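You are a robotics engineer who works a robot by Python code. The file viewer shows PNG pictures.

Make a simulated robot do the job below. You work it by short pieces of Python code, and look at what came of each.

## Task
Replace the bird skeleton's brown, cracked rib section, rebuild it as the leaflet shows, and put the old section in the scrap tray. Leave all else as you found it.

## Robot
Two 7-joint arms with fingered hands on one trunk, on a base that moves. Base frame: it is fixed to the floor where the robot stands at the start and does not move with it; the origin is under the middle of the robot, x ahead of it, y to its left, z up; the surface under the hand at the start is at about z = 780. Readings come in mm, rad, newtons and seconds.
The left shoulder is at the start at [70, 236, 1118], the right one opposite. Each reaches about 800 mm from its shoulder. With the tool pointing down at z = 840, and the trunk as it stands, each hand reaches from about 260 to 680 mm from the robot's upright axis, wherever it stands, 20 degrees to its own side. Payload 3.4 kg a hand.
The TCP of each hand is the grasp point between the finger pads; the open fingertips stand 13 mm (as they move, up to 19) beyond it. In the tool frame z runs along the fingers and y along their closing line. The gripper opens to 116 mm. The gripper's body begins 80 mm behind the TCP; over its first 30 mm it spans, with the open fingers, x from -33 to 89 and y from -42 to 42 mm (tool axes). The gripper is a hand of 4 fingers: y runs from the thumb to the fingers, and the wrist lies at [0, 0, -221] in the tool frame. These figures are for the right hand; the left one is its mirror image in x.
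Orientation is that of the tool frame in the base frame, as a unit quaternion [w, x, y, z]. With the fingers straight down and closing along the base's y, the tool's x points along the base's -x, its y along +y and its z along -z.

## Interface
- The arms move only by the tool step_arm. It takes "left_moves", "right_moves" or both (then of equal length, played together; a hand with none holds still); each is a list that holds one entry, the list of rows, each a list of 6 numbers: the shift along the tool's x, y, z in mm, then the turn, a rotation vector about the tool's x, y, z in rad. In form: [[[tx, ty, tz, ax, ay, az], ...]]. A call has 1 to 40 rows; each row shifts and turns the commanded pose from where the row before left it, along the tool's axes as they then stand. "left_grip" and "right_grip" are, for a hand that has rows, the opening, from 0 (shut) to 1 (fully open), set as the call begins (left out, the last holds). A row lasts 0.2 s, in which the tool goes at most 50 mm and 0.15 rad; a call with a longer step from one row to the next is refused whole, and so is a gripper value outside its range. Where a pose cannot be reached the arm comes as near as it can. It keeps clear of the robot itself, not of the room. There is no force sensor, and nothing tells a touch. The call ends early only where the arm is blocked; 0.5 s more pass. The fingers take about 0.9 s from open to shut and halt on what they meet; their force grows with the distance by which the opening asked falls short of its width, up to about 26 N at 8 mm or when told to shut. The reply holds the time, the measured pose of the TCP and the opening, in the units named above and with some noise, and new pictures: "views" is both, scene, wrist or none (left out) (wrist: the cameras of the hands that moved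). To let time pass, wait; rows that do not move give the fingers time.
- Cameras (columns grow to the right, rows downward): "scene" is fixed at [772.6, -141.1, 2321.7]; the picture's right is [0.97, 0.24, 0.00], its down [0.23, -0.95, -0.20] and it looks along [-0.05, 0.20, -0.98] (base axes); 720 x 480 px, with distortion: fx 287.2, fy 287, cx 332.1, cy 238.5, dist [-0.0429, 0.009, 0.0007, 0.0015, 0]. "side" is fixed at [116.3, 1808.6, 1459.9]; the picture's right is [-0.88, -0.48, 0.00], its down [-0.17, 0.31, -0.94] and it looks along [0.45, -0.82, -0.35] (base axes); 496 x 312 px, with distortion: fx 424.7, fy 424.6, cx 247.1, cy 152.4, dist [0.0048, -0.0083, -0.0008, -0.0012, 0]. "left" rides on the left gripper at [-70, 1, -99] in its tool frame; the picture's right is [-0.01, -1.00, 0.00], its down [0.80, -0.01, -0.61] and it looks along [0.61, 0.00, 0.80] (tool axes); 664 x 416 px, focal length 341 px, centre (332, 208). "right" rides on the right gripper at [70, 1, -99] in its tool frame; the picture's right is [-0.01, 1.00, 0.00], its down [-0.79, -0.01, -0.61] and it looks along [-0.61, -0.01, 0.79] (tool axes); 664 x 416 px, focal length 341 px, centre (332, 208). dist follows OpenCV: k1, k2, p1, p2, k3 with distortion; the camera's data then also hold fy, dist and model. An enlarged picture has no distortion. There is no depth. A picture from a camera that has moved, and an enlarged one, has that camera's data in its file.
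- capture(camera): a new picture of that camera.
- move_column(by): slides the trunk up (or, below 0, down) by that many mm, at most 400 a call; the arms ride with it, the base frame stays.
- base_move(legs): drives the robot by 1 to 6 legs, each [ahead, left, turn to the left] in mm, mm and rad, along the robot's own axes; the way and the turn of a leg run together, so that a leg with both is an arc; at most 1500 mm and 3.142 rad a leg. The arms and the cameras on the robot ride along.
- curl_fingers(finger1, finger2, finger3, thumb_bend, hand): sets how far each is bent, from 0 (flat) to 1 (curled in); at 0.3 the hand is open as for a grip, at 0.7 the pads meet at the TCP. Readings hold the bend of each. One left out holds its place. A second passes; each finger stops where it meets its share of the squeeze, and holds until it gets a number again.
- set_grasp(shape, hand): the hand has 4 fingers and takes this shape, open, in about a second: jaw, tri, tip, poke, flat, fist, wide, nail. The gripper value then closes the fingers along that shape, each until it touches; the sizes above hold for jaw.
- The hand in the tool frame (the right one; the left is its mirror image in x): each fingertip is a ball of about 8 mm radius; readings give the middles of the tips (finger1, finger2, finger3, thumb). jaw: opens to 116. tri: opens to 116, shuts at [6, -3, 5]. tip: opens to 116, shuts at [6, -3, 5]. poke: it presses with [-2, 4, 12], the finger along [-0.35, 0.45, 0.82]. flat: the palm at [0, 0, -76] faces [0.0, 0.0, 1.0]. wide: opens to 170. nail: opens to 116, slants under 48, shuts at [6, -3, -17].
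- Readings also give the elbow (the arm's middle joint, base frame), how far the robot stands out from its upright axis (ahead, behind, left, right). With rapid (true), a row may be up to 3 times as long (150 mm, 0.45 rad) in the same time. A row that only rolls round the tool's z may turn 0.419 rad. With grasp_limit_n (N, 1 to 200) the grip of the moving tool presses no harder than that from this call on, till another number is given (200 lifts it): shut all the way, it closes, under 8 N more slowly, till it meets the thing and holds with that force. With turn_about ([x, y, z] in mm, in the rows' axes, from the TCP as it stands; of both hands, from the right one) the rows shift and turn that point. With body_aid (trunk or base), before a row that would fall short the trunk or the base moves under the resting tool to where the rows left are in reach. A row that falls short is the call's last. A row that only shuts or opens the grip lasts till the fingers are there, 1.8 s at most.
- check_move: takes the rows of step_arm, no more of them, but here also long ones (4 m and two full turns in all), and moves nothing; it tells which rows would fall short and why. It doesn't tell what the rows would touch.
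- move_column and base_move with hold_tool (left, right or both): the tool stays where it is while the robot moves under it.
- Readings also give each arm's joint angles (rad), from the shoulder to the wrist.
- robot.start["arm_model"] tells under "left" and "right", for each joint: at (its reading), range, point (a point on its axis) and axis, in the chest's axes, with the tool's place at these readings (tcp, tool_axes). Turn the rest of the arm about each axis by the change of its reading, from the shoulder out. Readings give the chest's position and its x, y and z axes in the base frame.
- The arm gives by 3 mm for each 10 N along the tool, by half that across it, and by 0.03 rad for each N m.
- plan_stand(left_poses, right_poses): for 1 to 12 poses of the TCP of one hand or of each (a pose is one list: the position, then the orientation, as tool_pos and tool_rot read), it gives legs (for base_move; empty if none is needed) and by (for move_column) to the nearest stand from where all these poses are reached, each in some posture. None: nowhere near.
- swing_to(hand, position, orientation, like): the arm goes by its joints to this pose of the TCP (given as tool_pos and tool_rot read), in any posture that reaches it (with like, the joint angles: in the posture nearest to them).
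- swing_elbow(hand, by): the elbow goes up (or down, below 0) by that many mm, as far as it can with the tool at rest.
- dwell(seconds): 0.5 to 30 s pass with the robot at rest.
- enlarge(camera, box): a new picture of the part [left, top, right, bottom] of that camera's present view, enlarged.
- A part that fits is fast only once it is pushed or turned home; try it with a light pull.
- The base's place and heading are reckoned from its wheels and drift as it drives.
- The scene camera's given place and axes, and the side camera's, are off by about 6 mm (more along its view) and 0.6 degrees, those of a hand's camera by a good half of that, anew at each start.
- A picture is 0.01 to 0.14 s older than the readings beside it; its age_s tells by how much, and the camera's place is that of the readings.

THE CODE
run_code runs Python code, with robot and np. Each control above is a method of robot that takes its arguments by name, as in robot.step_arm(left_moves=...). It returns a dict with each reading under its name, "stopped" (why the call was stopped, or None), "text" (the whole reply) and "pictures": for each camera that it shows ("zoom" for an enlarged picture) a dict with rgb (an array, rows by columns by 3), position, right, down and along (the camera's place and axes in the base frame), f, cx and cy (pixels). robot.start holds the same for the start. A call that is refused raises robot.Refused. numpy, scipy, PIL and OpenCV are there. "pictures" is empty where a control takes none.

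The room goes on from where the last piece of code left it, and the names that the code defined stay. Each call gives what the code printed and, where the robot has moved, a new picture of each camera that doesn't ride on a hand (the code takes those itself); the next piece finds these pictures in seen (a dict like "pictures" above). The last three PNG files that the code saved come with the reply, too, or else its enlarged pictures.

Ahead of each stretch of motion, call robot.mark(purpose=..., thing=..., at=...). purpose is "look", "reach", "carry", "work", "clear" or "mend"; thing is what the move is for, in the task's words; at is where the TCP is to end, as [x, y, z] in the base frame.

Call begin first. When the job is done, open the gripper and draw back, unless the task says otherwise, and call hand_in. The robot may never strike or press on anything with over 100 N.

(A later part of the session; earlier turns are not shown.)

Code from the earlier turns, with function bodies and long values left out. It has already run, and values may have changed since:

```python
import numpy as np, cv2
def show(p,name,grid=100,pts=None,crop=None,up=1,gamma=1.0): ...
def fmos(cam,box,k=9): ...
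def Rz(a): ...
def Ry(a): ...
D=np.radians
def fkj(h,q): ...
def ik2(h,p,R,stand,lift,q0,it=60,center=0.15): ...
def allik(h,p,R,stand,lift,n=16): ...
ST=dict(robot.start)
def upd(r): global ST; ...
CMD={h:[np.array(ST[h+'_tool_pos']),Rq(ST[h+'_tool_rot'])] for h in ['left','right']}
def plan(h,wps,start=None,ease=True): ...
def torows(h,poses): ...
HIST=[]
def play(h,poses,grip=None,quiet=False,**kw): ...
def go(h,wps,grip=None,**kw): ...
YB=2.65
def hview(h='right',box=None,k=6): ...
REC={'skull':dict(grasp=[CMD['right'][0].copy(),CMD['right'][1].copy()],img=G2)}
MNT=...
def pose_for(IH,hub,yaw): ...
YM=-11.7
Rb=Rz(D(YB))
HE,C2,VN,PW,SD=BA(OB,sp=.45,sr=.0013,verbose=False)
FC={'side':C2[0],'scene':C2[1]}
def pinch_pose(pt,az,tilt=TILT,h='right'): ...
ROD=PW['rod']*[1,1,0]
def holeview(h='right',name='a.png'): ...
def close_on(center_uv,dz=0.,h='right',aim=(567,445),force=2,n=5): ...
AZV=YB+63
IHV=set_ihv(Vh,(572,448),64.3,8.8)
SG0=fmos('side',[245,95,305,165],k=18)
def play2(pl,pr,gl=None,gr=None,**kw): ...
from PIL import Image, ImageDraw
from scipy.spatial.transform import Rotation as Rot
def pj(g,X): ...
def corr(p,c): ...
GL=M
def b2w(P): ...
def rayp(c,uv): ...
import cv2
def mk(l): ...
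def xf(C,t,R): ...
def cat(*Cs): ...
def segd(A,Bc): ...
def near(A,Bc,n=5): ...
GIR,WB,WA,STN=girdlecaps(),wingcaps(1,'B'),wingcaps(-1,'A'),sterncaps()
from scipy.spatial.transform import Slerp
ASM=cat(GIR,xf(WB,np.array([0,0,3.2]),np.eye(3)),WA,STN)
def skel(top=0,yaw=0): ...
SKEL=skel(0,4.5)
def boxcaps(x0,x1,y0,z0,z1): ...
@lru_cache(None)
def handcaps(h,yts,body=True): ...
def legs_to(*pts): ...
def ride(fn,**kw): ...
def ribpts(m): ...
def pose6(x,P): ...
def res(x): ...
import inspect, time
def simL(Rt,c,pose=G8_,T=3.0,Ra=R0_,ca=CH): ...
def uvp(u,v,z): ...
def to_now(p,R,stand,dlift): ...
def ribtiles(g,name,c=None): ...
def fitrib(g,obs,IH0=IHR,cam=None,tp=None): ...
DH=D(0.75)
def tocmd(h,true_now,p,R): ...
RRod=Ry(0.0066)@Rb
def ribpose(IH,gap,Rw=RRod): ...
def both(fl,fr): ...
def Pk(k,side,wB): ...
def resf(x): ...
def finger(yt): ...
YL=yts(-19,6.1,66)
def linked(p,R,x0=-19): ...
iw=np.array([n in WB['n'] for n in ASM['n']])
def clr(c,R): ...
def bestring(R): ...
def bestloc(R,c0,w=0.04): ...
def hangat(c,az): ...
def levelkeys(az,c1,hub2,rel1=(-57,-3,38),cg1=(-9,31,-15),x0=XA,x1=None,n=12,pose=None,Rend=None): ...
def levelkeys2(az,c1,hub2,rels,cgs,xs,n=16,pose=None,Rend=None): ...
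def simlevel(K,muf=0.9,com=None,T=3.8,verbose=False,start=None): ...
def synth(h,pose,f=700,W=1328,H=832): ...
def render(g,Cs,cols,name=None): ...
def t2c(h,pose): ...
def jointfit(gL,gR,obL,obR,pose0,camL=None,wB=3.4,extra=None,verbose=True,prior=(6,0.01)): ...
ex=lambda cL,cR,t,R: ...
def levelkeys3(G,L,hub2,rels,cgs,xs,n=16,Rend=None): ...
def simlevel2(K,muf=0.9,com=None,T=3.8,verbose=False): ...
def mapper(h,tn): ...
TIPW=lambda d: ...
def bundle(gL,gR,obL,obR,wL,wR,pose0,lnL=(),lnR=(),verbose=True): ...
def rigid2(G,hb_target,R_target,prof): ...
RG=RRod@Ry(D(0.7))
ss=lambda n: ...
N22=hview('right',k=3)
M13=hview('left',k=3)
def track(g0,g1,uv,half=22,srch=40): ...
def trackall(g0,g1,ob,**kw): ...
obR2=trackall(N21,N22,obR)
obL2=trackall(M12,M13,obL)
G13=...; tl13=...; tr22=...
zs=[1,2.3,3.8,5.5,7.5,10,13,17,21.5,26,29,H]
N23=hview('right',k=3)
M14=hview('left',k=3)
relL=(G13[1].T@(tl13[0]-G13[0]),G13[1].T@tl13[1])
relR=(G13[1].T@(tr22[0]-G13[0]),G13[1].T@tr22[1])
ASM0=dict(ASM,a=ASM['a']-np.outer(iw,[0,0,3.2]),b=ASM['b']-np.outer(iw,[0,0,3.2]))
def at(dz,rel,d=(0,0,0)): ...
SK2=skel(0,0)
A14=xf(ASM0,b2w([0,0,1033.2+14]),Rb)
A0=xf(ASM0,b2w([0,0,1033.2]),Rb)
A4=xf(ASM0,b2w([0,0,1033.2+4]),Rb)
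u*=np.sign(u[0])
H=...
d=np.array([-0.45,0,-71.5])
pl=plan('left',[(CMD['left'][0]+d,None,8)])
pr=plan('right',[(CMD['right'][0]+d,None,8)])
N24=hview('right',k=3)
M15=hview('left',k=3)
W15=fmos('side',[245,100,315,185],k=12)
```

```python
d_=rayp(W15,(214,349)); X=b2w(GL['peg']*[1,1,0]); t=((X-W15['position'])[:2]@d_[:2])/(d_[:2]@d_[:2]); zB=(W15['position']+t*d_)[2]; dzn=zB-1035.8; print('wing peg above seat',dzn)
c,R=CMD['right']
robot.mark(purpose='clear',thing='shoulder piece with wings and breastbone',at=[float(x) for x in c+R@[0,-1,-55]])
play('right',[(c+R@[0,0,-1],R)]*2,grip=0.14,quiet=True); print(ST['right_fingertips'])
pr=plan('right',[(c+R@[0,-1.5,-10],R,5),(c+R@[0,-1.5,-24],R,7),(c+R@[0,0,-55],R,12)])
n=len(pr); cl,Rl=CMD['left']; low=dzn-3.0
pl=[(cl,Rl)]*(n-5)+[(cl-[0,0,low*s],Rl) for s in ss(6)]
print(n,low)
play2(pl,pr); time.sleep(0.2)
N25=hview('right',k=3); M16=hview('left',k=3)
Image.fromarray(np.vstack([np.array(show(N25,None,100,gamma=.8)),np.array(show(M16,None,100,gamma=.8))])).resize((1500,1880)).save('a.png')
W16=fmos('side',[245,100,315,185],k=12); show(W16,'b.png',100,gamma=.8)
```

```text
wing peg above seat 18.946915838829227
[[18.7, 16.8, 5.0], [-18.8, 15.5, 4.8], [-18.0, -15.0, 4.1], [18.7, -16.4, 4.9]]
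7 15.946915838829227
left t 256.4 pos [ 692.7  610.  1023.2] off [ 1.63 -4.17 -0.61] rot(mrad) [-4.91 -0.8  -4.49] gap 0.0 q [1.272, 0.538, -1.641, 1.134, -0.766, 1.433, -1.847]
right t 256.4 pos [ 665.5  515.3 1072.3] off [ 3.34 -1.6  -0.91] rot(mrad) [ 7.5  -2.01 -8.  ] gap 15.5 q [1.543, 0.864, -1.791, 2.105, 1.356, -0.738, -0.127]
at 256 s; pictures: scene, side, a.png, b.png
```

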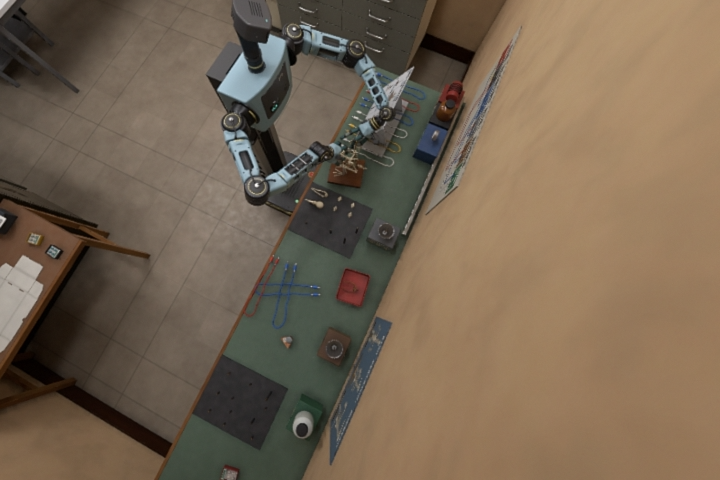

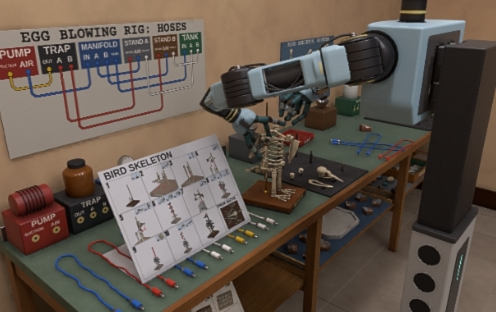

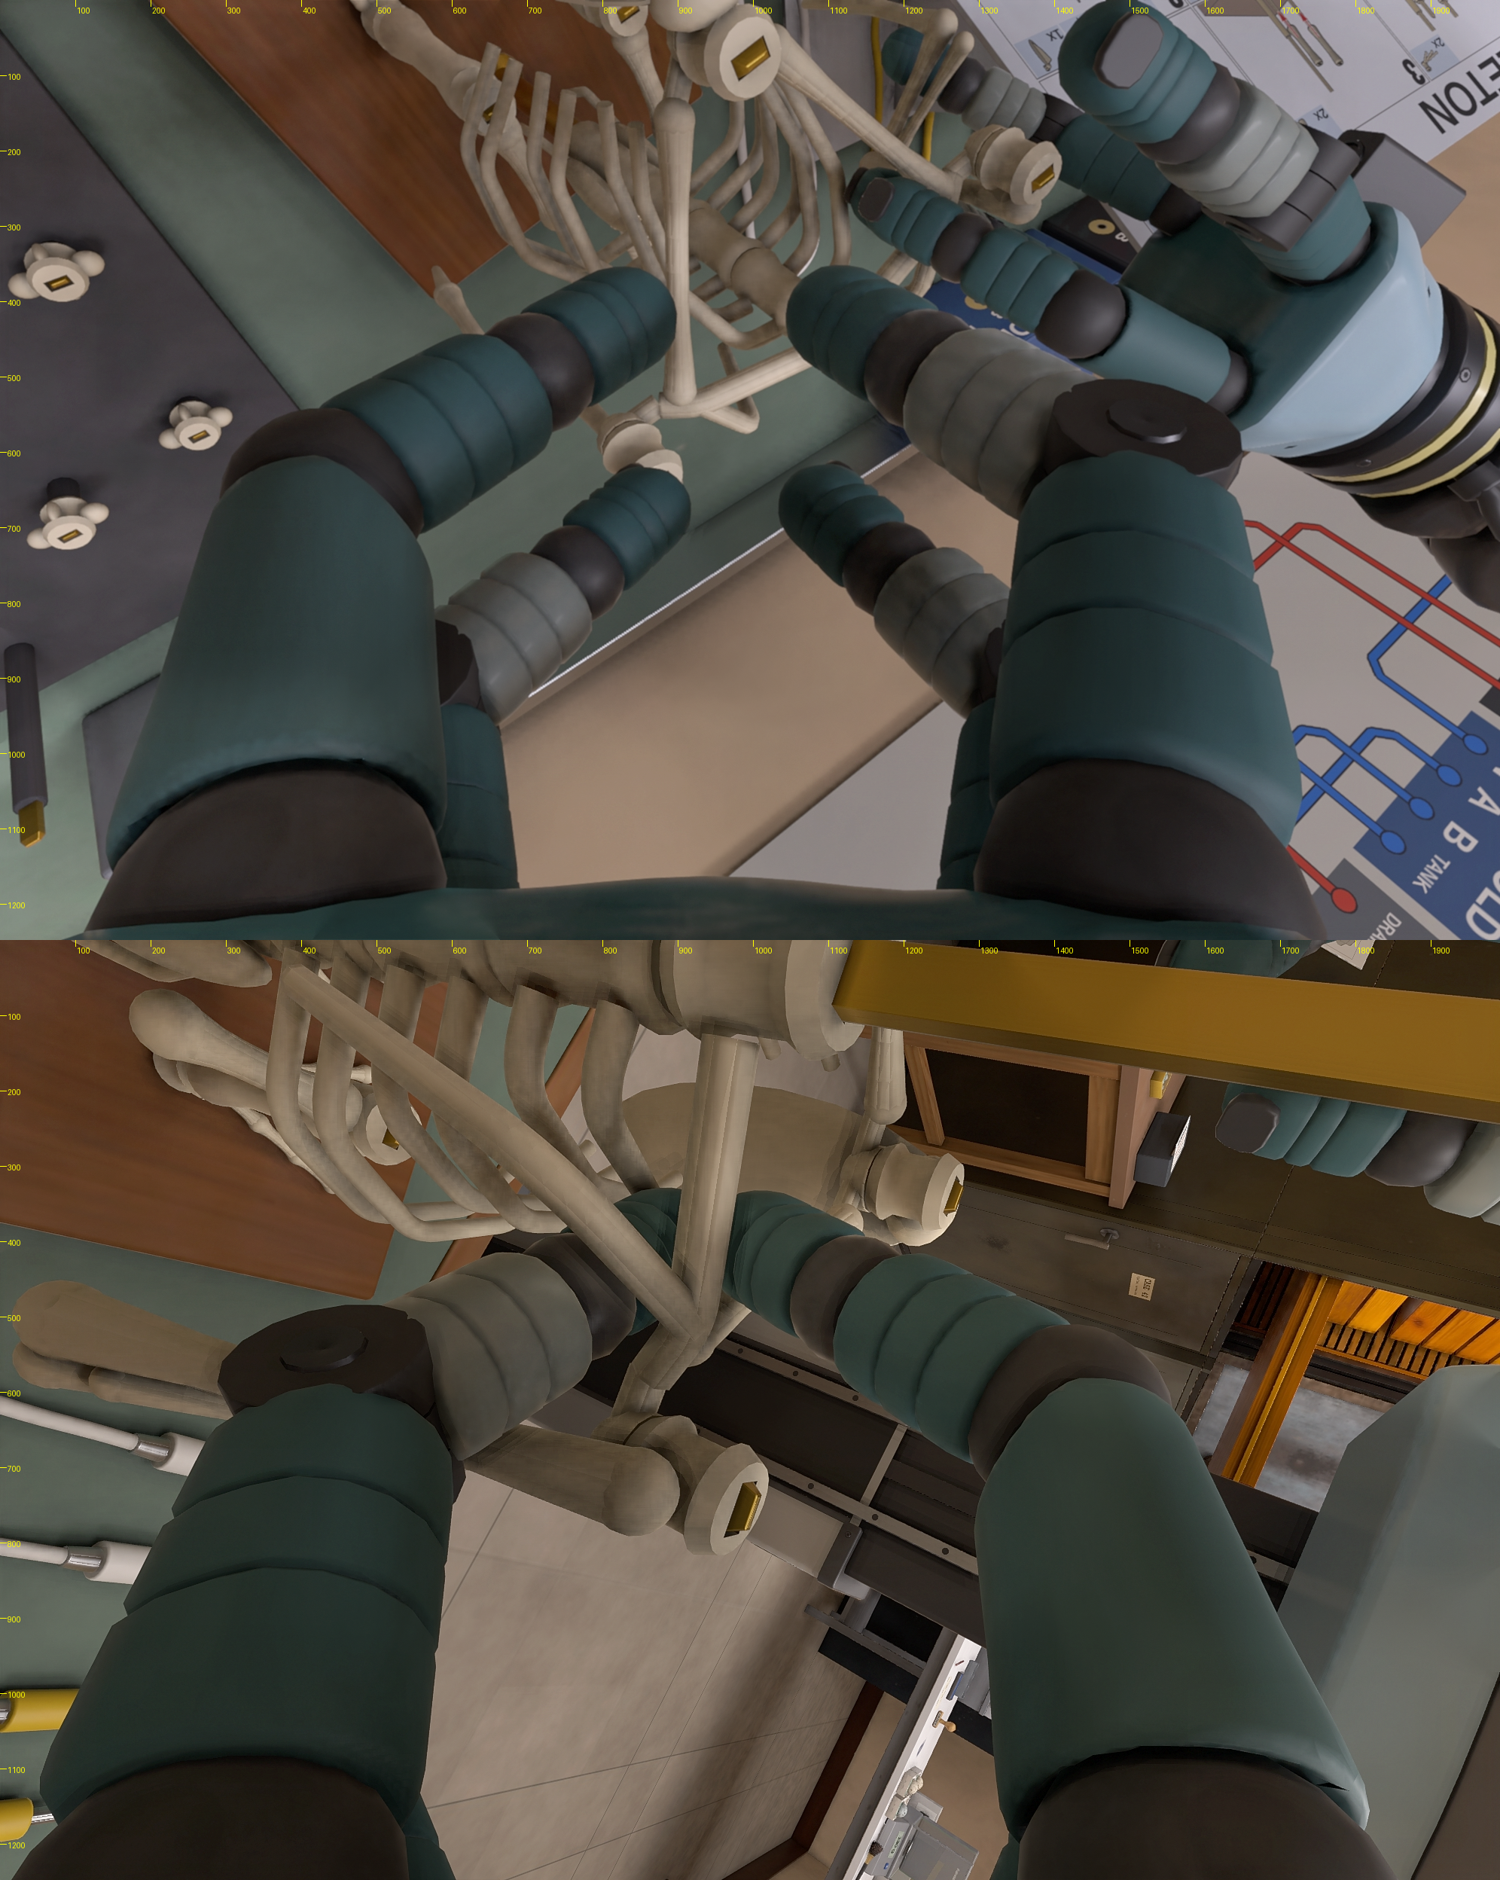

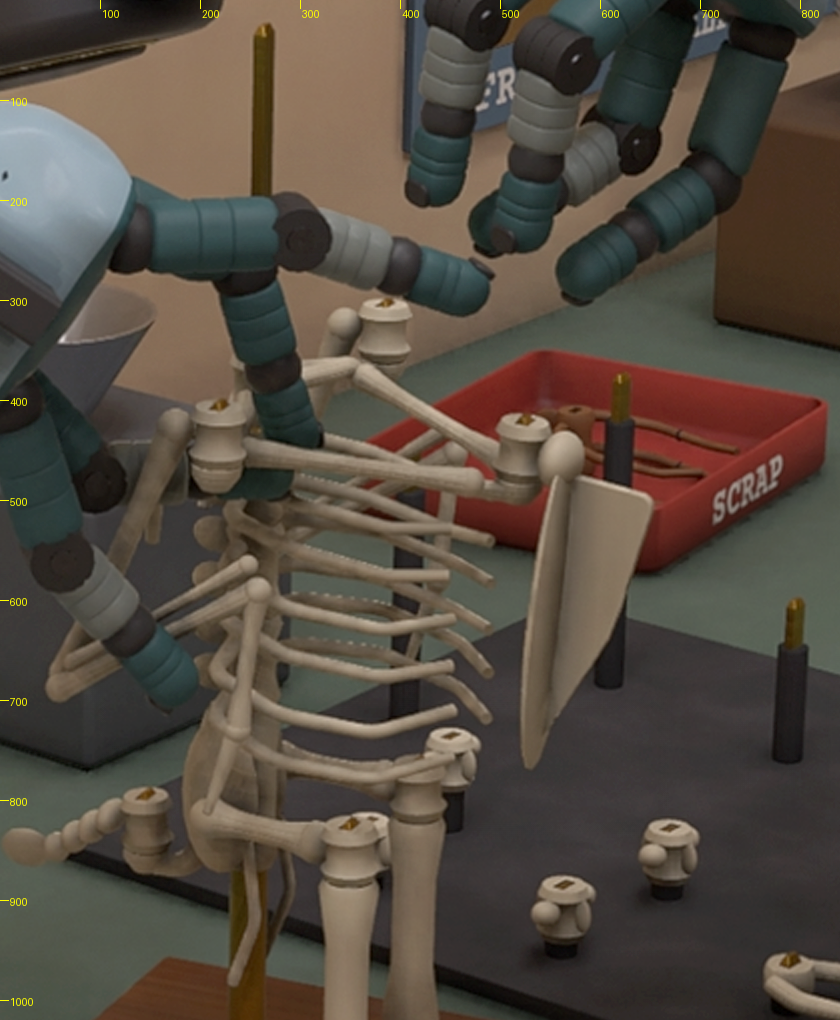

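```python
st=list(ST['robot x, y, heading']); LIFT=209
def drift(p): return np.array([0.8-0.0148*(p[1]-540),6.5+0.0148*(p[0]-600),0])
def old2new(p,R): return np.array(p)-drift(p),Rz(-0.0148)@R
qn=np.array(ST['right_joint angles'])
test={'V4':REC['V4']['park'],'V1':REC['V1']['park'],'rodtop':pinch_pose(ROD+[0,0,1150],AZV),'rodlow':pinch_pose(ROD+[0,0,1040],AZV),'jawp':REC['jaw']['park'],'jaw':REC['jaw']['grasp'],'skp':REC['skull']['park'],'sk':REC['skull']['grasp']}
for lift in (209,100):
    print('lift',lift)
    for k,(p,R) in test.items(): print('  ',k,[(o[0].round(1).tolist(),round(float(o[1]),2)) for o in allik('right',p,R,st,lift,12)[:3]])
print([ (h['t'],h['cp'].round(),(h['p']-h['cp']).round(1)) for h in HIST if h['h']=='right' and h['t']<100 and h['cp'][2]<850])
```

```text
lift 209
   V4 [([0.7, 0.2, -0.2, 0.5, 1.1, -1.1, -0.0], 0.45), ([1.1, -0.1, 2.1, 0.5, 2.1, 1.1, 2.6], 0.33), ([1.2, 0.3, -2.5, 0.5, -2.8, -0.8, -0.4], 0.06)]
   V1 [([0.6, 0.7, -1.2, 1.3, 1.5, -0.5, 0.7], 1.09), ([0.5, 0.7, -1.1, 1.3, -1.7, 0.5, -2.5], 0.54), ([1.4, -0.4, 2.5, 1.3, -0.9, -1.0, -1.0], 0.02)]
   rodtop [([1.4, 0.6, -1.4, 1.8, -1.5, 1.0, -1.8], 0.75), ([1.2, 0.5, -1.2, 1.8, 1.5, -1.2, 1.3], 0.75)]
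   rodlow [([1.2, 0.5, -1.4, 1.7, -1.7, 0.9, -1.9], 0.81), ([1.2, 0.5, -1.4, 1.7, 1.4, -0.9, 1.2], 0.81)]
   jawp [([0.9, 0.6, -1.7, 1.6, -2.2, 1.1, -0.4], 0.64), ([0.2, 0.4, -0.7, 1.6, 0.4, -1.5, 2.2], 0.51)]
   jaw [([1.8, 0.2, -1.8, 1.5, -1.4, 1.4, -0.5], 0.57), ([1.5, 0.2, -1.5, 1.5, 1.5, -1.6, 2.6], 0.38)]
   skp [([0.9, 0.7, -1.5, 1.4, -1.9, 1.3, -0.9], 0.75), ([0.7, 0.7, -1.3, 1.4, 1.1, -1.4, 2.2], 0.63), ([0.3, 0.4, -0.5, 1.4, 0.5, -1.7, 1.9], 0.32)]
   sk [([1.8, 0.1, -1.7, 1.4, -1.3, 1.5, -0.6], 0.53), ([1.7, 0.1, -1.6, 1.4, 1.7, -1.6, 2.5], 0.44)]
lift 100
   V4 [([0.7, 0.6, -0.7, 1.1, 1.5, -1.1, 0.5], 0.93), ([0.8, 0.7, -1.0, 1.1, -1.4, 0.9, -2.7], 0.33), ([1.5, -0.3, 2.2, 1.1, -1.1, -1.3, -0.7], 0.07)]
   V1 [([0.5, 0.8, -0.9, 1.7, -1.9, 0.8, -2.1], 0.83), ([1.0, 0.9, -1.6, 1.7, 1.5, -0.5, 1.1], 0.83), ([0.3, 0.7, -0.7, 1.7, 1.2, -0.9, 0.9], 0.83)]
   rodtop [([1.7, 0.5, -1.4, 1.7, -1.3, 1.1, -1.8], 0.83), ([1.5, 0.5, -1.1, 1.7, 1.7, -1.3, 1.4], 0.73)]
   rodlow [([1.5, 0.6, -1.4, 1.8, -1.5, 1.0, -1.8], 0.75), ([1.2, 0.5, -1.2, 1.8, 1.5, -1.2, 1.3], 0.75)]
   jawp [([0.2, 0.4, -0.6, 1.9, 0.4, -1.8, 2.3], 0.17), ([-0.0, -0.2, -0.1, 1.9, 2.8, 1.9, -1.5], 0.02)]
   jaw [([1.9, 0.2, -1.6, 1.4, 1.8, -1.6, 2.6], 0.4), ([1.6, 0.1, -1.3, 1.4, -1.6, 1.8, -0.5], 0.16)]
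   skp [([1.0, 0.9, -1.5, 1.7, 1.4, -1.5, 2.4], 0.55), ([0.6, 0.8, -0.9, 1.7, 1.1, -1.7, 2.3], 0.29)]
   sk []
[(25.1, array([580., 337., 829.]), array([ 0.4, -1.3,  0.1])), (26.5, array([580., 336., 813.]), array([ 0.4, -0.5,  1.5])), (43.6, array([590., 408., 842.]), array([ 0.8, -1.6, -0.7])), (44.9, array([589., 410., 817.]), array([ 1.1, -2. , -0.1])), (46.4, array([589., 409., 802.]), array([ 0. , -1.3, -0. ])), (47.7, array([589., 409., 802.]), array([-0.3, -1.4, -0.2])), (62.9, array([701., 404., 842.]), array([ 1.2, -0.2,  0.3])), (64.7, array([700., 405., 818.]), array([1.1, 0.1, 1.8])), (78.8, array([688., 344., 842.]), array([ 1.5, -1.1, -1.3])), (79.7, array([685., 346., 840.]), array([ 1.3, -1.3,  0.2])), (81.5, array([684., 345., 820.]), array([ 2.1, -0.2,  0. ])), (95.9, array([777., 388., 841.]), array([ 0.3, -0.5,  1. ])), (97.6, array([777., 388., 818.]), array([ 1.6, -0.8,  0.7]))]
at 256 s; pictures: none, as the robot has not moved
```

```python
def armcaps(h,q,stand,lift):
    a,b,pts,J=fkj(h,q); Q=Rz(stand[2]); W=lambda p:Q@(p+[4.6,0,1119.2+lift])+[stand[0],stand[1],0]
    return mk([(W(pts[1]),W(pts[3]),58,'upper'),(W(pts[3]),W(pts[3]),68,'elbow'),(W(pts[3]),W(pts[5]),50,'fore')])
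SC=W16['position']; LOS=mk([(SC,X,1,n) for X,n in (((722,574,1175),'above'),((722,574,1130),'tip'),((722,574,1030),'hub'),((620,570,1130),'beak'),((590,340,810),'skullpeg'),((770,320,810),'P6'))])
LEAF=mk([((829,720,1045),(915,1129,1045),5,'leaftop'),((829,720,1045),(690,750,790),5,'leafside')])
cl,Rl=CMD['left']; ql=np.array(ST['left_joint angles']); res_=[]
for azc in (20,35,50,65,80):
  for dist in (200,250):
    for el in (10,20,30):
      for roll in (-20,0,20):
        dv=np.array([np.cos(D(azc))*np.cos(D(el)),np.sin(D(azc))*np.cos(D(el)),np.sin(D(el))]); cam=PW['rod']+dv*dist
        want=Ry(D(19))@[0,0,1.]   # direction to the tip in the tool frame
        Q=Rot.align_vectors([-dv],[Rl@want])[0].as_matrix(); R=Rot.from_rotvec(-dv*D(roll)).as_matrix()@Q@Rl; p=cam-R@MNT['left'][0]
        q,e,m,elb=ik2('left',p,R,st,LIFT,ql,30)
        if e>1: continue
        A=cat(armcaps('left',q,st,LIFT),xf(handcaps('left',(66,66,8,38)),p,R))
        los=segd(A,LOS)[0].min(); sk=segd(A,cat(SKEL,LEAF,mk([((722,574,1130),(722,574,1400),60,'over')])))[0].min()
        res_.append((min(los,30)+min(sk,50)+min(m,.5)*60-np.degrees(np.linalg.norm(Rot.from_matrix(R@Rl.T).as_rotvec()))*0.2,azc,dist,el,roll,round(los),round(sk),round(m,2),p,R,q))
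res_.sort(key=lambda o:-o[0])
for o in res_[:8]: print(round(o[0]),*o[1:8],o[8].round(),o[9][:,2],o[10].round(1))
```

```text
29 35 250 30 20 -17 36 0.25 [ 802.  670. 1188.] [-0.53 -0.75 -0.39] [ 1.4  0.6 -1.3  0.8 -0.7  1.8 -2.1]
27 35 250 30 0 -9 18 0.36 [ 796.  668. 1198.] [-0.48 -0.73 -0.49] [ 1.4  0.7 -1.3  1.  -0.7  1.6 -1.7]
27 65 250 10 20 -42 57 0.71 [ 751.  709. 1138.] [-0.14 -0.99 -0.02] [ 0.6  1.1 -0.9  1.5 -0.3  1.2 -2.3]
27 35 250 20 20 -20 50 0.05 [ 808.  675. 1167.] [-0.57 -0.78 -0.24] [ 1.3  0.4 -1.3  0.4 -0.6  2.  -2.2]
26 35 250 20 -20 -6 21 0.28 [ 803.  668. 1189.] [-0.52 -0.73 -0.45] [ 1.4  0.6 -1.4  0.8 -0.6  1.7 -1.4]
24 35 250 20 0 -19 34 0.23 [ 805.  673. 1178.] [-0.53 -0.77 -0.35] [ 1.3  0.6 -1.3  0.7 -0.6  1.8 -1.8]
24 35 250 10 -20 -12 40 0.06 [ 810.  673. 1168.] [-0.57 -0.76 -0.31] [ 1.4  0.4 -1.4  0.3 -0.6  2.  -1.5]
24 35 250 30 -20 4 1 0.4 [ 793.  662. 1208.] [-0.45 -0.68 -0.58] [ 1.5  0.7 -1.4  1.1 -0.7  1.6 -1.3]
at 256 s; pictures: none, as the robot has not moved
```

```python
res_=[]
OVER=mk([((700,560,1130),(680,540,1400),70,'over')])
for azc in (40,55,70,85):
  for dist in (300,360):
    for el in (30,42,55):
      for roll in (-30,-10,10,30):
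        dv=np.array([np.cos(D(azc))*np.cos(D(el)),np.sin(D(azc))*np.cos(D(el)),np.sin(D(el))]); cam=PW['rod']+dv*dist
        want=Ry(D(19))@[0,0,1.]
        Q=Rot.align_vectors([-dv],[Rl@want])[0].as_matrix(); R=Rot.from_rotvec(-dv*D(roll)).as_matrix()@Q@Rl; p=cam-R@MNT['left'][0]
        q,e,m,elb=ik2('left',p,R,st,LIFT,ql,30)
        if e>1: continue
        A=cat(armcaps('left',q,st,LIFT),xf(handcaps('left',(66,66,8,38)),p,R))
        los=segd(A,LOS)[0].min(); sk=segd(A,cat(SKEL,LEAF,OVER))[0].min()
        res_.append((min(los,25)+min(sk,90)*.6+min(m,.4)*60-np.degrees(np.linalg.norm(Rot.from_matrix(R@Rl.T).as_rotvec()))*0.1-dist*.03,azc,dist,el,roll,round(los),round(sk),round(m,2),p,R,q,elb))
res_.sort(key=lambda o:-o[0])
for o in res_[:8]: print(round(o[0]),*o[1:8],o[8].round(),o[9][:,2],o[10].round(1),o[11].round())
```

```text
81 40 360 42 -10 38 97 0.25 [ 836.  714. 1296.] [-0.31 -0.68 -0.67] [ 1.7  0.7 -1.4  0.9 -0.8  1.8 -1.5] [ 623.  953. 1367.]
78 40 360 42 -30 49 88 0.25 [ 833.  706. 1305.] [-0.27 -0.6  -0.75] [ 1.8  0.7 -1.5  0.9 -0.8  1.8 -1.2] [ 622.  947. 1383.]
78 55 360 42 -30 16 88 0.51 [ 795.  734. 1301.] [-0.11 -0.7  -0.71] [ 1.7  1.  -1.3  1.4 -0.9  1.5 -1. ] [ 575. 1038. 1355.]
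77 55 360 55 30 15 95 0.4 [ 793.  719. 1315.] [-0.23 -0.73 -0.64] [ 1.6  0.9 -1.2  1.3 -0.8  1.6 -2.1] [ 594. 1014. 1347.]
76 55 360 55 10 18 81 0.49 [ 783.  716. 1321.] [-0.14 -0.71 -0.69] [ 1.7  1.  -1.3  1.5 -0.9  1.5 -1.7] [ 581. 1030. 1355.]
75 40 360 42 10 33 114 0.16 [ 842.  719. 1287.] [-0.37 -0.72 -0.58] [ 1.7  0.6 -1.4  0.7 -0.8  1.8 -2. ] [ 630.  935. 1355.]
75 40 360 55 30 44 93 0.17 [ 822.  696. 1318.] [-0.36 -0.65 -0.67] [ 1.7  0.6 -1.3  0.8 -0.8  1.8 -2.2] [ 628.  936. 1373.]
74 40 360 55 10 44 75 0.29 [ 812.  693. 1324.] [-0.26 -0.63 -0.73] [ 1.8  0.7 -1.4  1.1 -0.9  1.7 -1.8] [ 617.  964. 1379.]
at 256 s; pictures: none, as the robot has not moved
```

```python
azc,dist,el,roll=48,360,44,-15
dv=np.array([np.cos(D(azc))*np.cos(D(el)),np.sin(D(azc))*np.cos(D(el)),np.sin(D(el))]); Q=Rot.align_vectors([-dv],[Rl@Ry(D(19))@[0,0,1.]])[0].as_matrix()
RLp=Rot.from_rotvec(-dv*D(roll)).as_matrix()@Q@Rl; pLp=PW['rod']+dv*dist-RLp@MNT['left'][0]
u=np.cross([0,0,1],Rl[:,0]); u/=np.linalg.norm(u); u*=np.sign(u[0]); u2=u+0.03*Rl[:,0]*-1
pl=plan('left',[(cl+u2*26+[0,0,-1],Rl,5),(cl+u2*46+[0,0,8],Rl,12,8),(cl+u2*70+[0,0,70],Rl,24,40),(pLp,RLp,32)])
AZP=AZV-YB+YM
def pegpinch(peg): return old2new(*pinch_pose(PW[peg]-[0,0,8.6],AZP))
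pv,Rv_=pegpinch('P6'); cr,Rr=CMD['right']; sl=Slerp([0,1],Rot.from_matrix([Rr,Rv_]))
pr=plan('right',[(np.array([690,400,1030.]),sl(.6).as_matrix(),30,80),(pv+[-8,-10,60],Rv_,30,30),(pv,Rv_,12)])
print(len(pl),len(pr),pv)
A0=xf(ASM0,b2w([0,0,1033.2]),Rb); A2=xf(ASM0,b2w([0,0,1035.2]),Rb)
for i,(l,r) in enumerate(zip(pl,pr+[pr[-1]]*20)):
    HL=xf(handcaps('left',(66,66,8,42)),l[0]+[2,4.5,-1],Rz(DH)@l[1]); HR=xf(handcaps('right',(27,)*4),r[0]+drift(r[0]),r[1])
    if i<14: print(i,near(HL,A0,2),near(HL,cat(SK2,LEAF),1),near(HR,cat(A0,SK2),1),near(HL,HR,1))
t=robot.check_move(left_moves=[torows('left',pl+[pl[-1]]*(max(len(pr),len(pl))-len(pl)))],right_moves=[torows('right',pr+[pr[-1]]*(max(len(pr),len(pl))-len(pr)))])['text']; print(t)
```

```text
19 22 [772.1  318.12 829.33]
0 [('tip-x+y', 'scapB', -3.3), ('tip-x+y', 'armB', -2.6)] [('tip-x+y', 'rib0+1', 4.5)] [('tip-x-y', 'whubA', 32.2)] [('tip-x-y', 'tip+x+y', 38.8)]
1 [('tip-x+y', 'scapB', -3.1), ('tip-x+y', 'armB', -2.1)] [('tip-x+y', 'rib0+1', 7.1)] [('tip-x-y', 'whubA', 34.6)] [('tip-x-y', 'tip+x+y', 46.1)]
2 [('tip-x+y', 'scapB', -2.9), ('tip-x+y', 'armB', 0.2)] [('tip-x+y', 'rib0+1', 10.1)] [('tip-x+y', 'whubA', 32.4)] [('tip-x-y', 'tip+x+y', 57.3)]
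3 [('tip-x+y', 'scapB', -1.6), ('tip-x+y', 'humB', 1.5)] [('tip-x+y', 'rib0+1', 13.3)] [('tip-x+y', 'whubA', 31.2)] [('tip-x-y', 'tip+x+y', 71.3)]
4 [('tip-x+y', 'scapB', 0.9), ('tip-x+y', 'humB', 1.7)] [('tip-x+y', 'rib0+1', 16.6)] [('tip+x+y', 'whubA', 33.8)] [('tip-x-y', 'tip+x+y', 87.1)]
5 [('tip-x+y', 'humB', 2.3), ('tip-x+y', 'scapB', 4.7)] [('tip-x-y', 'rod', 21.8)] [('tip+x+y', 'whubA', 33.6)] [('tip-x-y', 'tip+x+y', 104.2)]
6 [('tip-x+y', 'humB', 5.7), ('tip-x+y', 'headB', 9.4)] [('palm', 'leafside', 21.0)] [('tip+x+y', 'whubA', 37.8)] [('tip-x-y', 'tip+x+y', 123.9)]
7 [('tip-x+y', 'headB', 13.9), ('tip-x+y', 'humB', 14.3)] [('palm', 'leaftop', 19.3)] [('tip+x+y', 'whubA', 45.9)] [('tip-x-y', 'tip+x+y', 143.5)]
8 [('tip-x+y', 'headB', 27.3), ('tip-x+y', 'humB', 28.7)] [('palm', 'leaftop', 31.2)] [('tip+x+y', 'whubA', 56.8)] [('tip-x-y', 'tip+x+y', 166.7)]
9 [('tip-x+y', 'headB', 46.9), ('tip-x+y', 'humB', 48.3)] [('prox+x+y', 'leafside', 35.0)] [('tip+x-y', 'radA', 64.6)] [('tip-x-y', 'tip+x+y', 199.5)]
10 [('tip-x+y', 'headB', 70.3), ('tip-x+y', 'humB', 71.7)] [('mid+x+y', 'leafside', 40.0)] [('tip+x-y', 'ulnaA', 75.6)] [('tip-x-y', 'cam', 221.2)]
11 [('tip+x+y', 'headB', 94.7), ('tip+x+y', 'humB', 96.1)] [('tip+x+y', 'leaftop', 49.6)] [('tip+x-y', 'handA', 89.5)] [('tip-x-y', 'cam', 248.7)]
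12 [('tip+x+y', 'headB', 120.1), ('tip+x+y', 'humB', 121.5)] [('tip+x+y', 'leaftop', 62.6)] [('tip+x-y', 'handA', 103.3)] [('tip-x-y', 'cam', 282.9)]
13 [('tip+x+y', 'headB', 147.4), ('tip+x+y', 'humB', 148.8)] [('tip+x+y', 'leaftop', 83.8)] [('tip+x-y', 'fingA', 118.9)] [('tip-x-y', 'cam', 323.7)]
every row is in reach
left fingertips at the last pose, as now bent (base frame): [[834.0, 714.0, 1294.0], [820.0, 763.0, 1249.0], [772.0, 683.0, 1342.0], [829.0, 706.0, 1304.0]]
right fingertips at the last pose, as now bent (base frame): [[798.0, 319.0, 837.0], [780.0, 297.0, 812.0], [755.0, 318.0, 812.0], [774.0, 340.0, 837.0]]
at 256 s; pictures: scene, side
```

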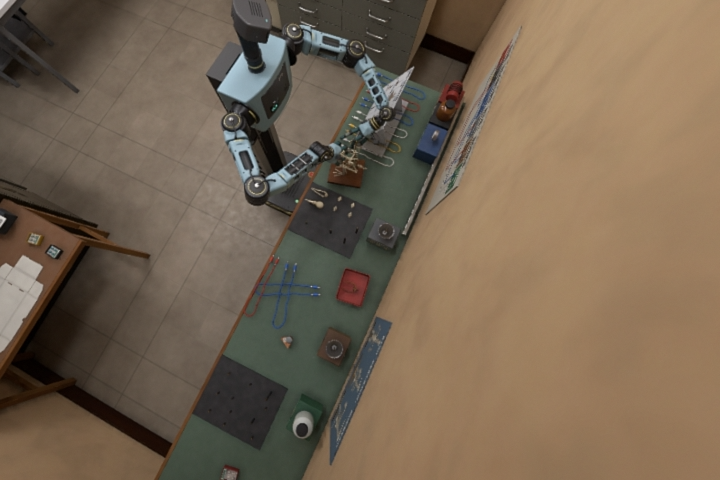

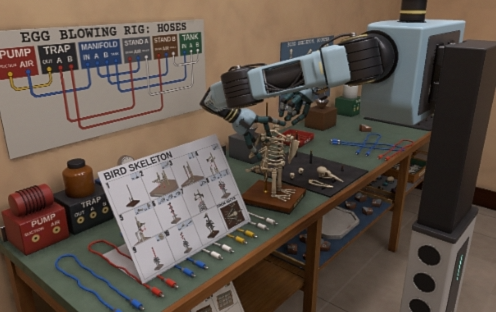

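```python
sv=fmos('side',[190,115,250,160],k=10); print('leaflet corner model in side',pj(sv,[829,720,1045]).round()); show(sv,'b.png',50,pts=[pj(sv,[829,720,1045])])
pl=plan('left',[(cl+u2*25+[0,0,-1],Rl,5),(cl+u2*37+[0,0,8],Rl,10,6),(cl+u2*48+[0,0,90],Rl,22,40),(pLp,RLp,30)])
m=[];m2=[]
for l in pl:
    HL=xf(handcaps('left',(66,66,8,42)),l[0]+[2,4.5,-1],Rz(DH)@l[1]); m.append(near(HL,A0,1)[0][2]); m2.append(near(HL,LEAF,1)[0][2])
print(m,m2)
assert min(m2)>24
robot.mark(purpose='clear',thing='shoulder piece with wings and breastbone',at=[float(x) for x in pLp])
upd(robot.curl_fingers(thumb_bend=0.46,hand='left')); print(ST['left_fingertips'])
robot.mark(purpose='reach',thing='lowest neck vertebra',at=[float(x) for x in pv])
play2(pl,pr,gr=0.32)
g=holeview(); VV=[g]
W17=fmos('side',[245,100,315,185],k=12); show(W17,'c.png',100,gamma=.8)
```

```text
leaflet corner model in side [265. 186.]
[-3.3, -3.0, -2.8, -1.4, 1.4, 2.8, 6.1, 14.4, 32.4, 46.4, 60.9, 86.6, 115.0, 143.9, 172.9, 202.0, 231.2, 255.3, 266.1] [42.5, 39.4, 36.4, 33.3, 30.2, 28.9, 26.9, 37.2, 51.9, 57.8, 63.5, 71.6, 79.8, 95.4, 115.9, 138.4, 162.0, 182.0, 191.2]
[[-18.4, 8.2, 5.2], [18.6, 65.7, 3.6], [18.6, -66.0, 4.4], [-19.6, -42.8, 4.1]]
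left t 263.6 pos [ 813.   717.4 1299.8] off [ 1.21 -6.77 -2.36] rot(mrad) [-0.2   2.6   4.28] gap 35.9 q [1.826, 0.892, -1.552, 1.218, -0.726, 1.543, -1.365]
right t 263.6 pos [775.7 316.6 828. ] off [ 3.6  -1.52 -1.33] rot(mrad) [ 6.65 -2.   -3.84] gap 36.9 q [0.92, 0.469, -1.473, 0.581, 2.323, -0.756, -0.023]
at 264 s; pictures: scene, side, b.png, a.png, c.png
```

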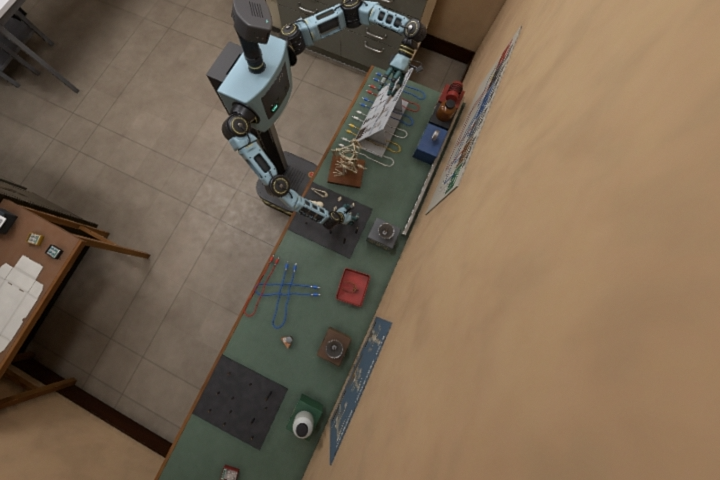

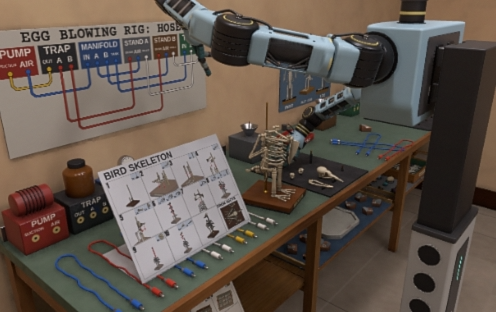

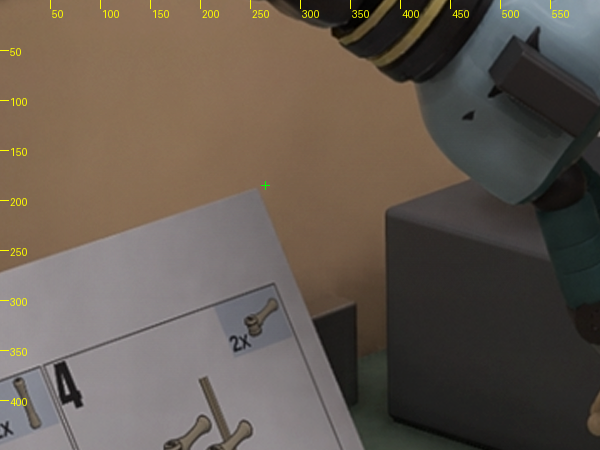

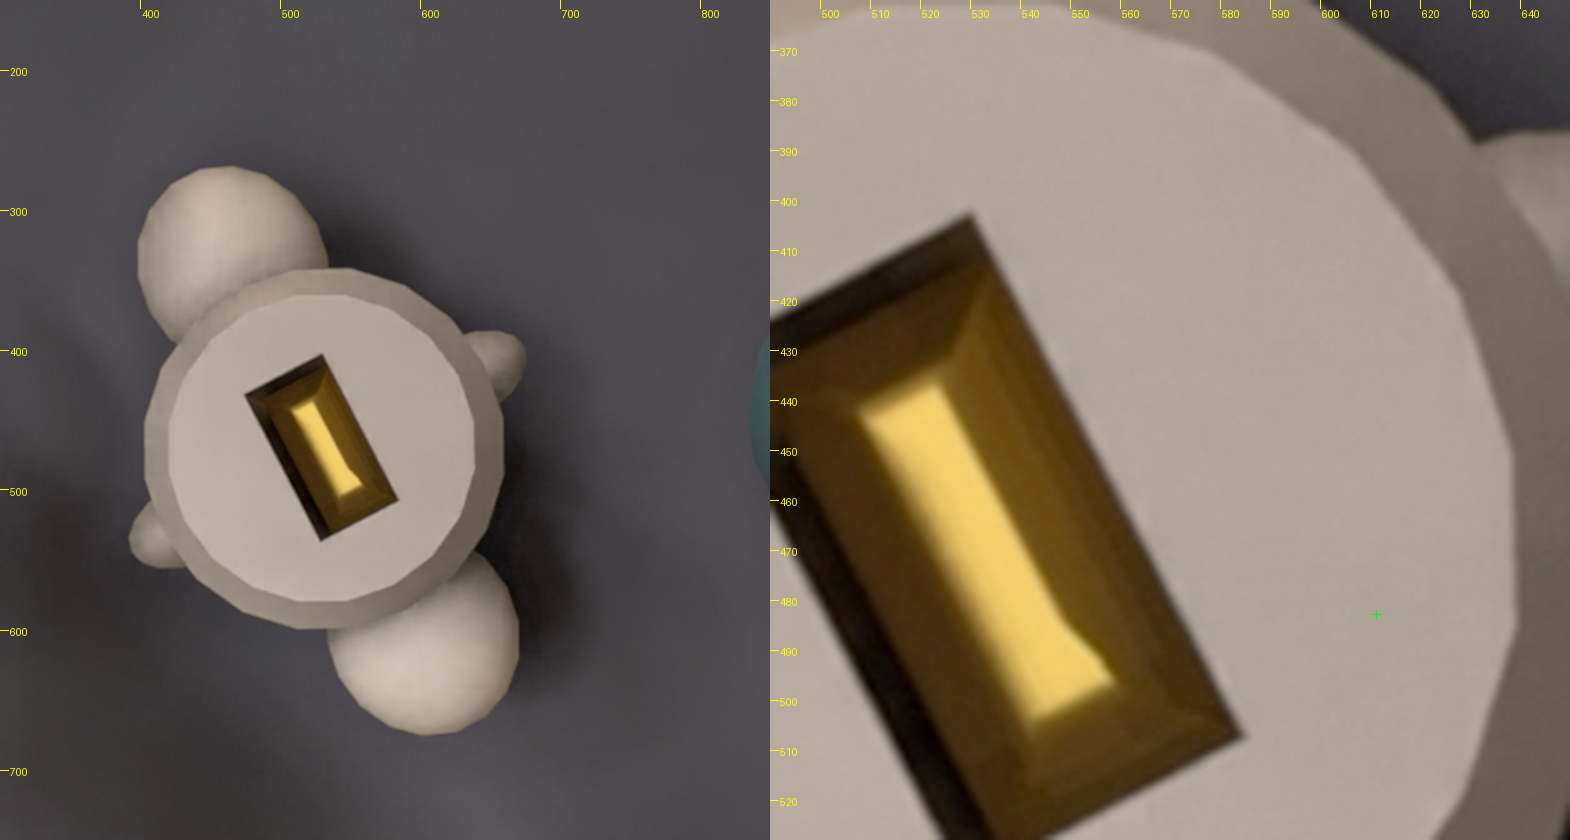

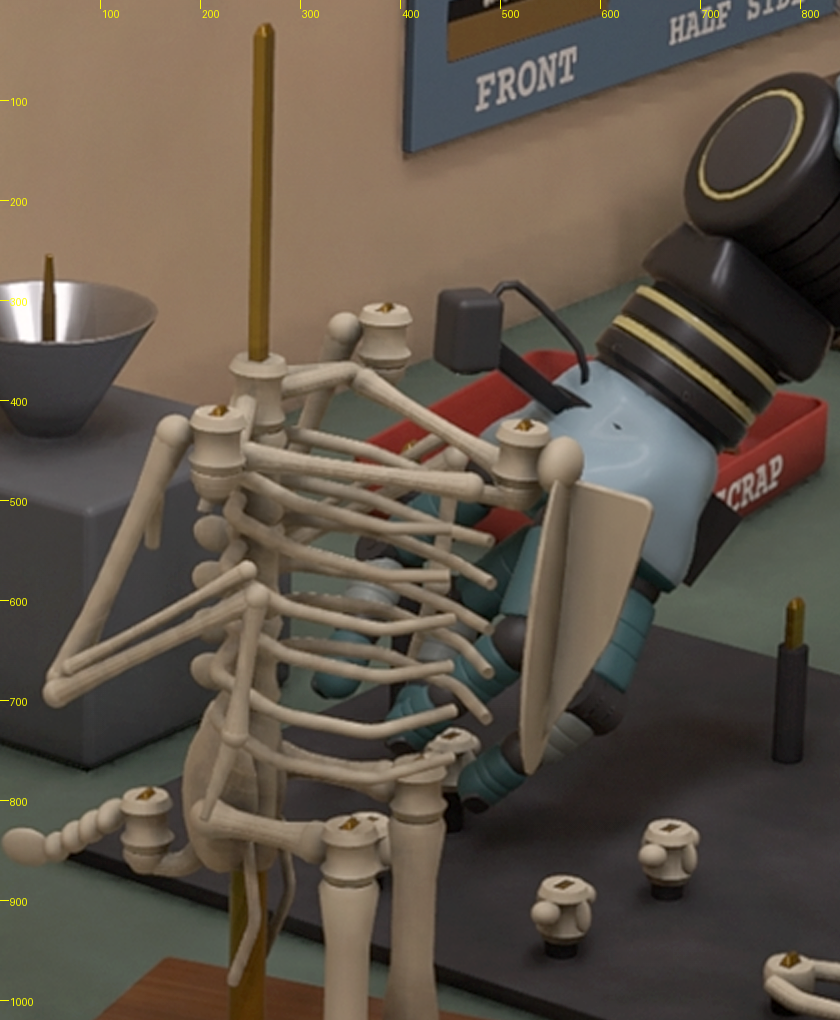

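```python
def warp_to(src,dst):
    """resample the picture src into the view of dst (same fixed camera)"""
    H,W=dst['rgb'].shape[:2]; u,v=np.meshgrid(np.arange(W),np.arange(H))
    d=dst['along']+dst['right']*((u-dst['cx'])/dst['f'])[...,None]+dst['down']*((v-dst['cy'])/dst['f'])[...,None]
    z=d@src['along']; return cv2.remap(src['rgb'],(src['cx']+src['f']*(d@src['right'])/z).astype(np.float32),(src['cy']+src['f']*(d@src['down'])/z).astype(np.float32),cv2.INTER_CUBIC)
print([(k,globals()[k]['rgb'].shape,globals()[k].get('cam'),np.allclose(globals()[k]['position'],W17['position'])) for k in ('S3','SG0','Sg','Sj')])
ref=SG0 if np.allclose(SG0['position'],W17['position']) else corr(SG0,FC['side'])
a=warp_to(ref,W17); b=W17['rgb']
G_=lambda x:cv2.cvtColor(x,cv2.COLOR_RGB2GRAY)
Image.fromarray(np.hstack([a,np.dstack([G_(a),G_(b),G_(b)])])).save('a.png')
```

```text
[('S3', (1260, 1008, 3), 'side', False), ('SG0', (1260, 1080, 3), 'side', True), ('Sg', (700, 840, 3), 'side', False), ('Sj', (800, 960, 3), 'side', False)]
at 264 s; pictures: a.png
```

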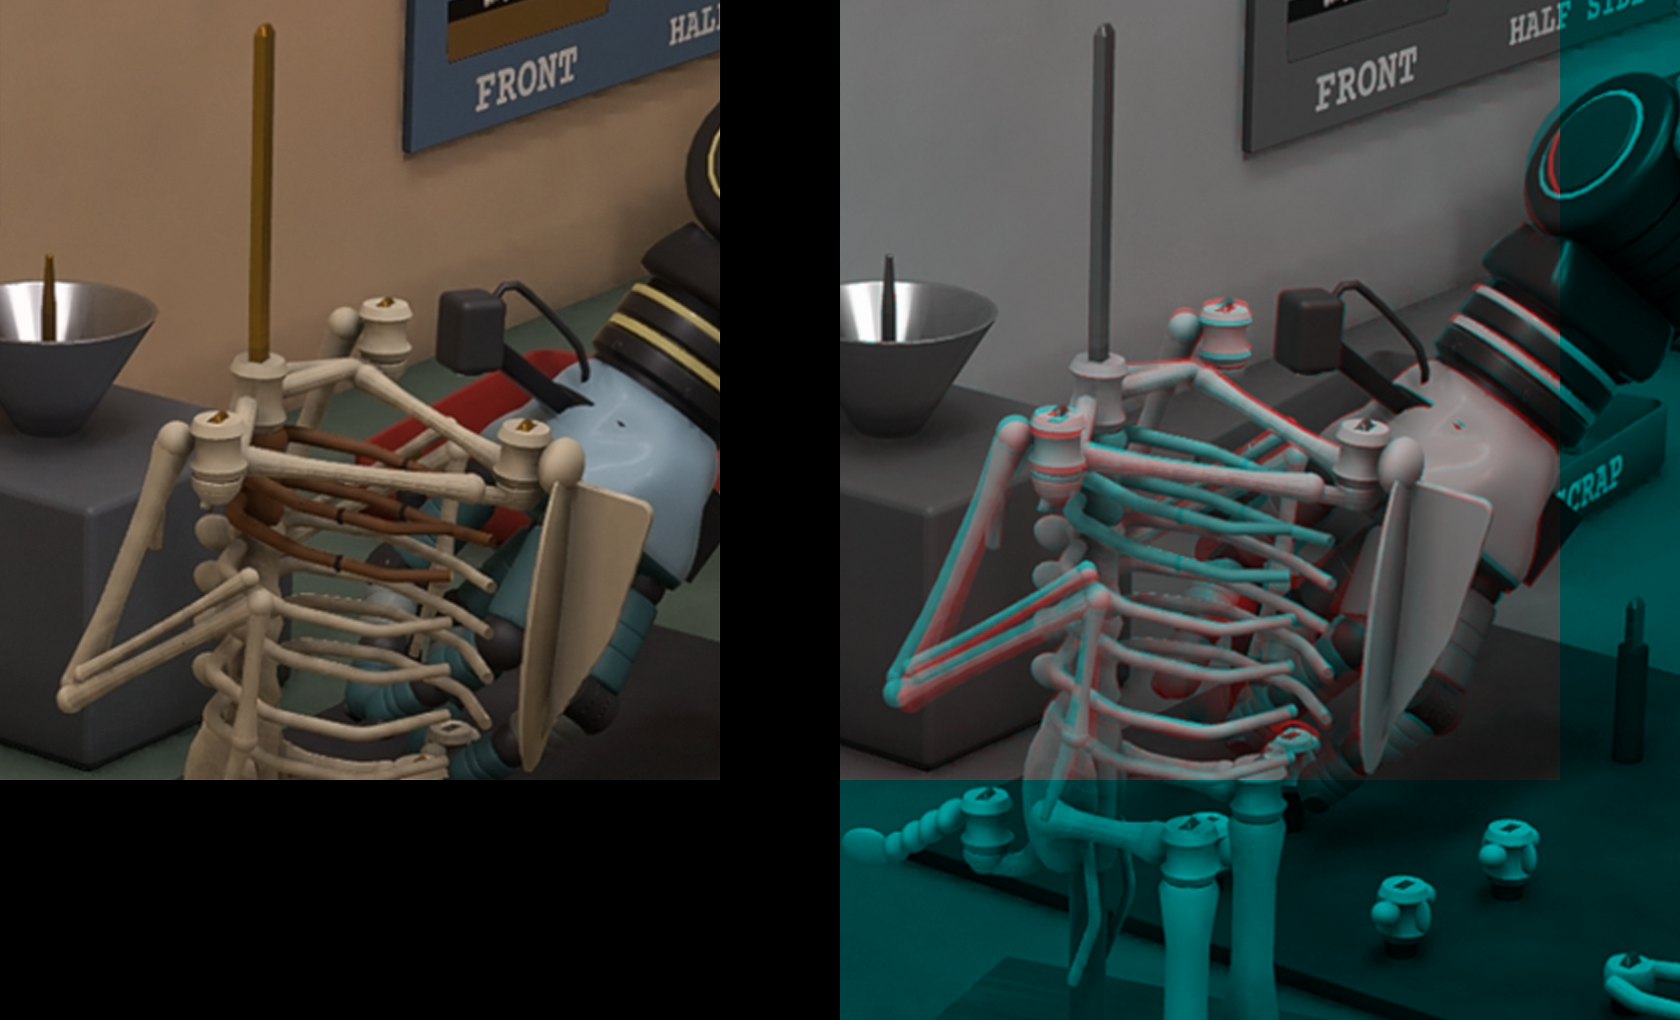

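```python
OFV=np.array([2.0,6.5,-0.8])
def v_carry(name,gap=6.):
    c,R=CMD['right']; p,Rr=pose_for(IHV,PW['rod']+[0,0,gap],YB); p=p-OFV; Rr=Rz(-0.0148)@Rr
    robot.mark(purpose='carry',thing=name,at=[float(x) for x in p])
    top=p[2]+22
    go('right',[(c+[0,0,6],R,3),(c+[0,0,22],R,8),(c+[0,0,70],R,24,30),(np.array([c[0]*.6+p[0]*.4,max(c[1]+15,390) if c[1]<390 else c[1]+5,top+4]),Rr,40,110),(np.array([p[0],p[1],top]),Rr,34,18),(p,Rr,9)])
    print(ST['right_fingertips']); return holeview()
robot.mark(purpose='reach',thing='lowest neck vertebra',at=[float(x) for x in CMD['right'][0]])
w=close_on((530,469)); print(w)
g=holeview(name='b.png'); VV.append(g)
```

```text
right t 265.2 pos [773.1 315.8 829. ] off [ 3.81 -2.67 -0.33] rot(mrad) [ 6.65 -2.   -3.84] gap 2.3 q [0.916, 0.489, -1.477, 0.616, 2.318, -0.742, -0.01]
[[19.0, 5.5, 5.5], [-19.1, 16.0, 3.8], [-19.0, -14.4, 4.9], [19.6, -7.1, 5.6]]
15.2
at 265 s; pictures: scene, side, b.png
```

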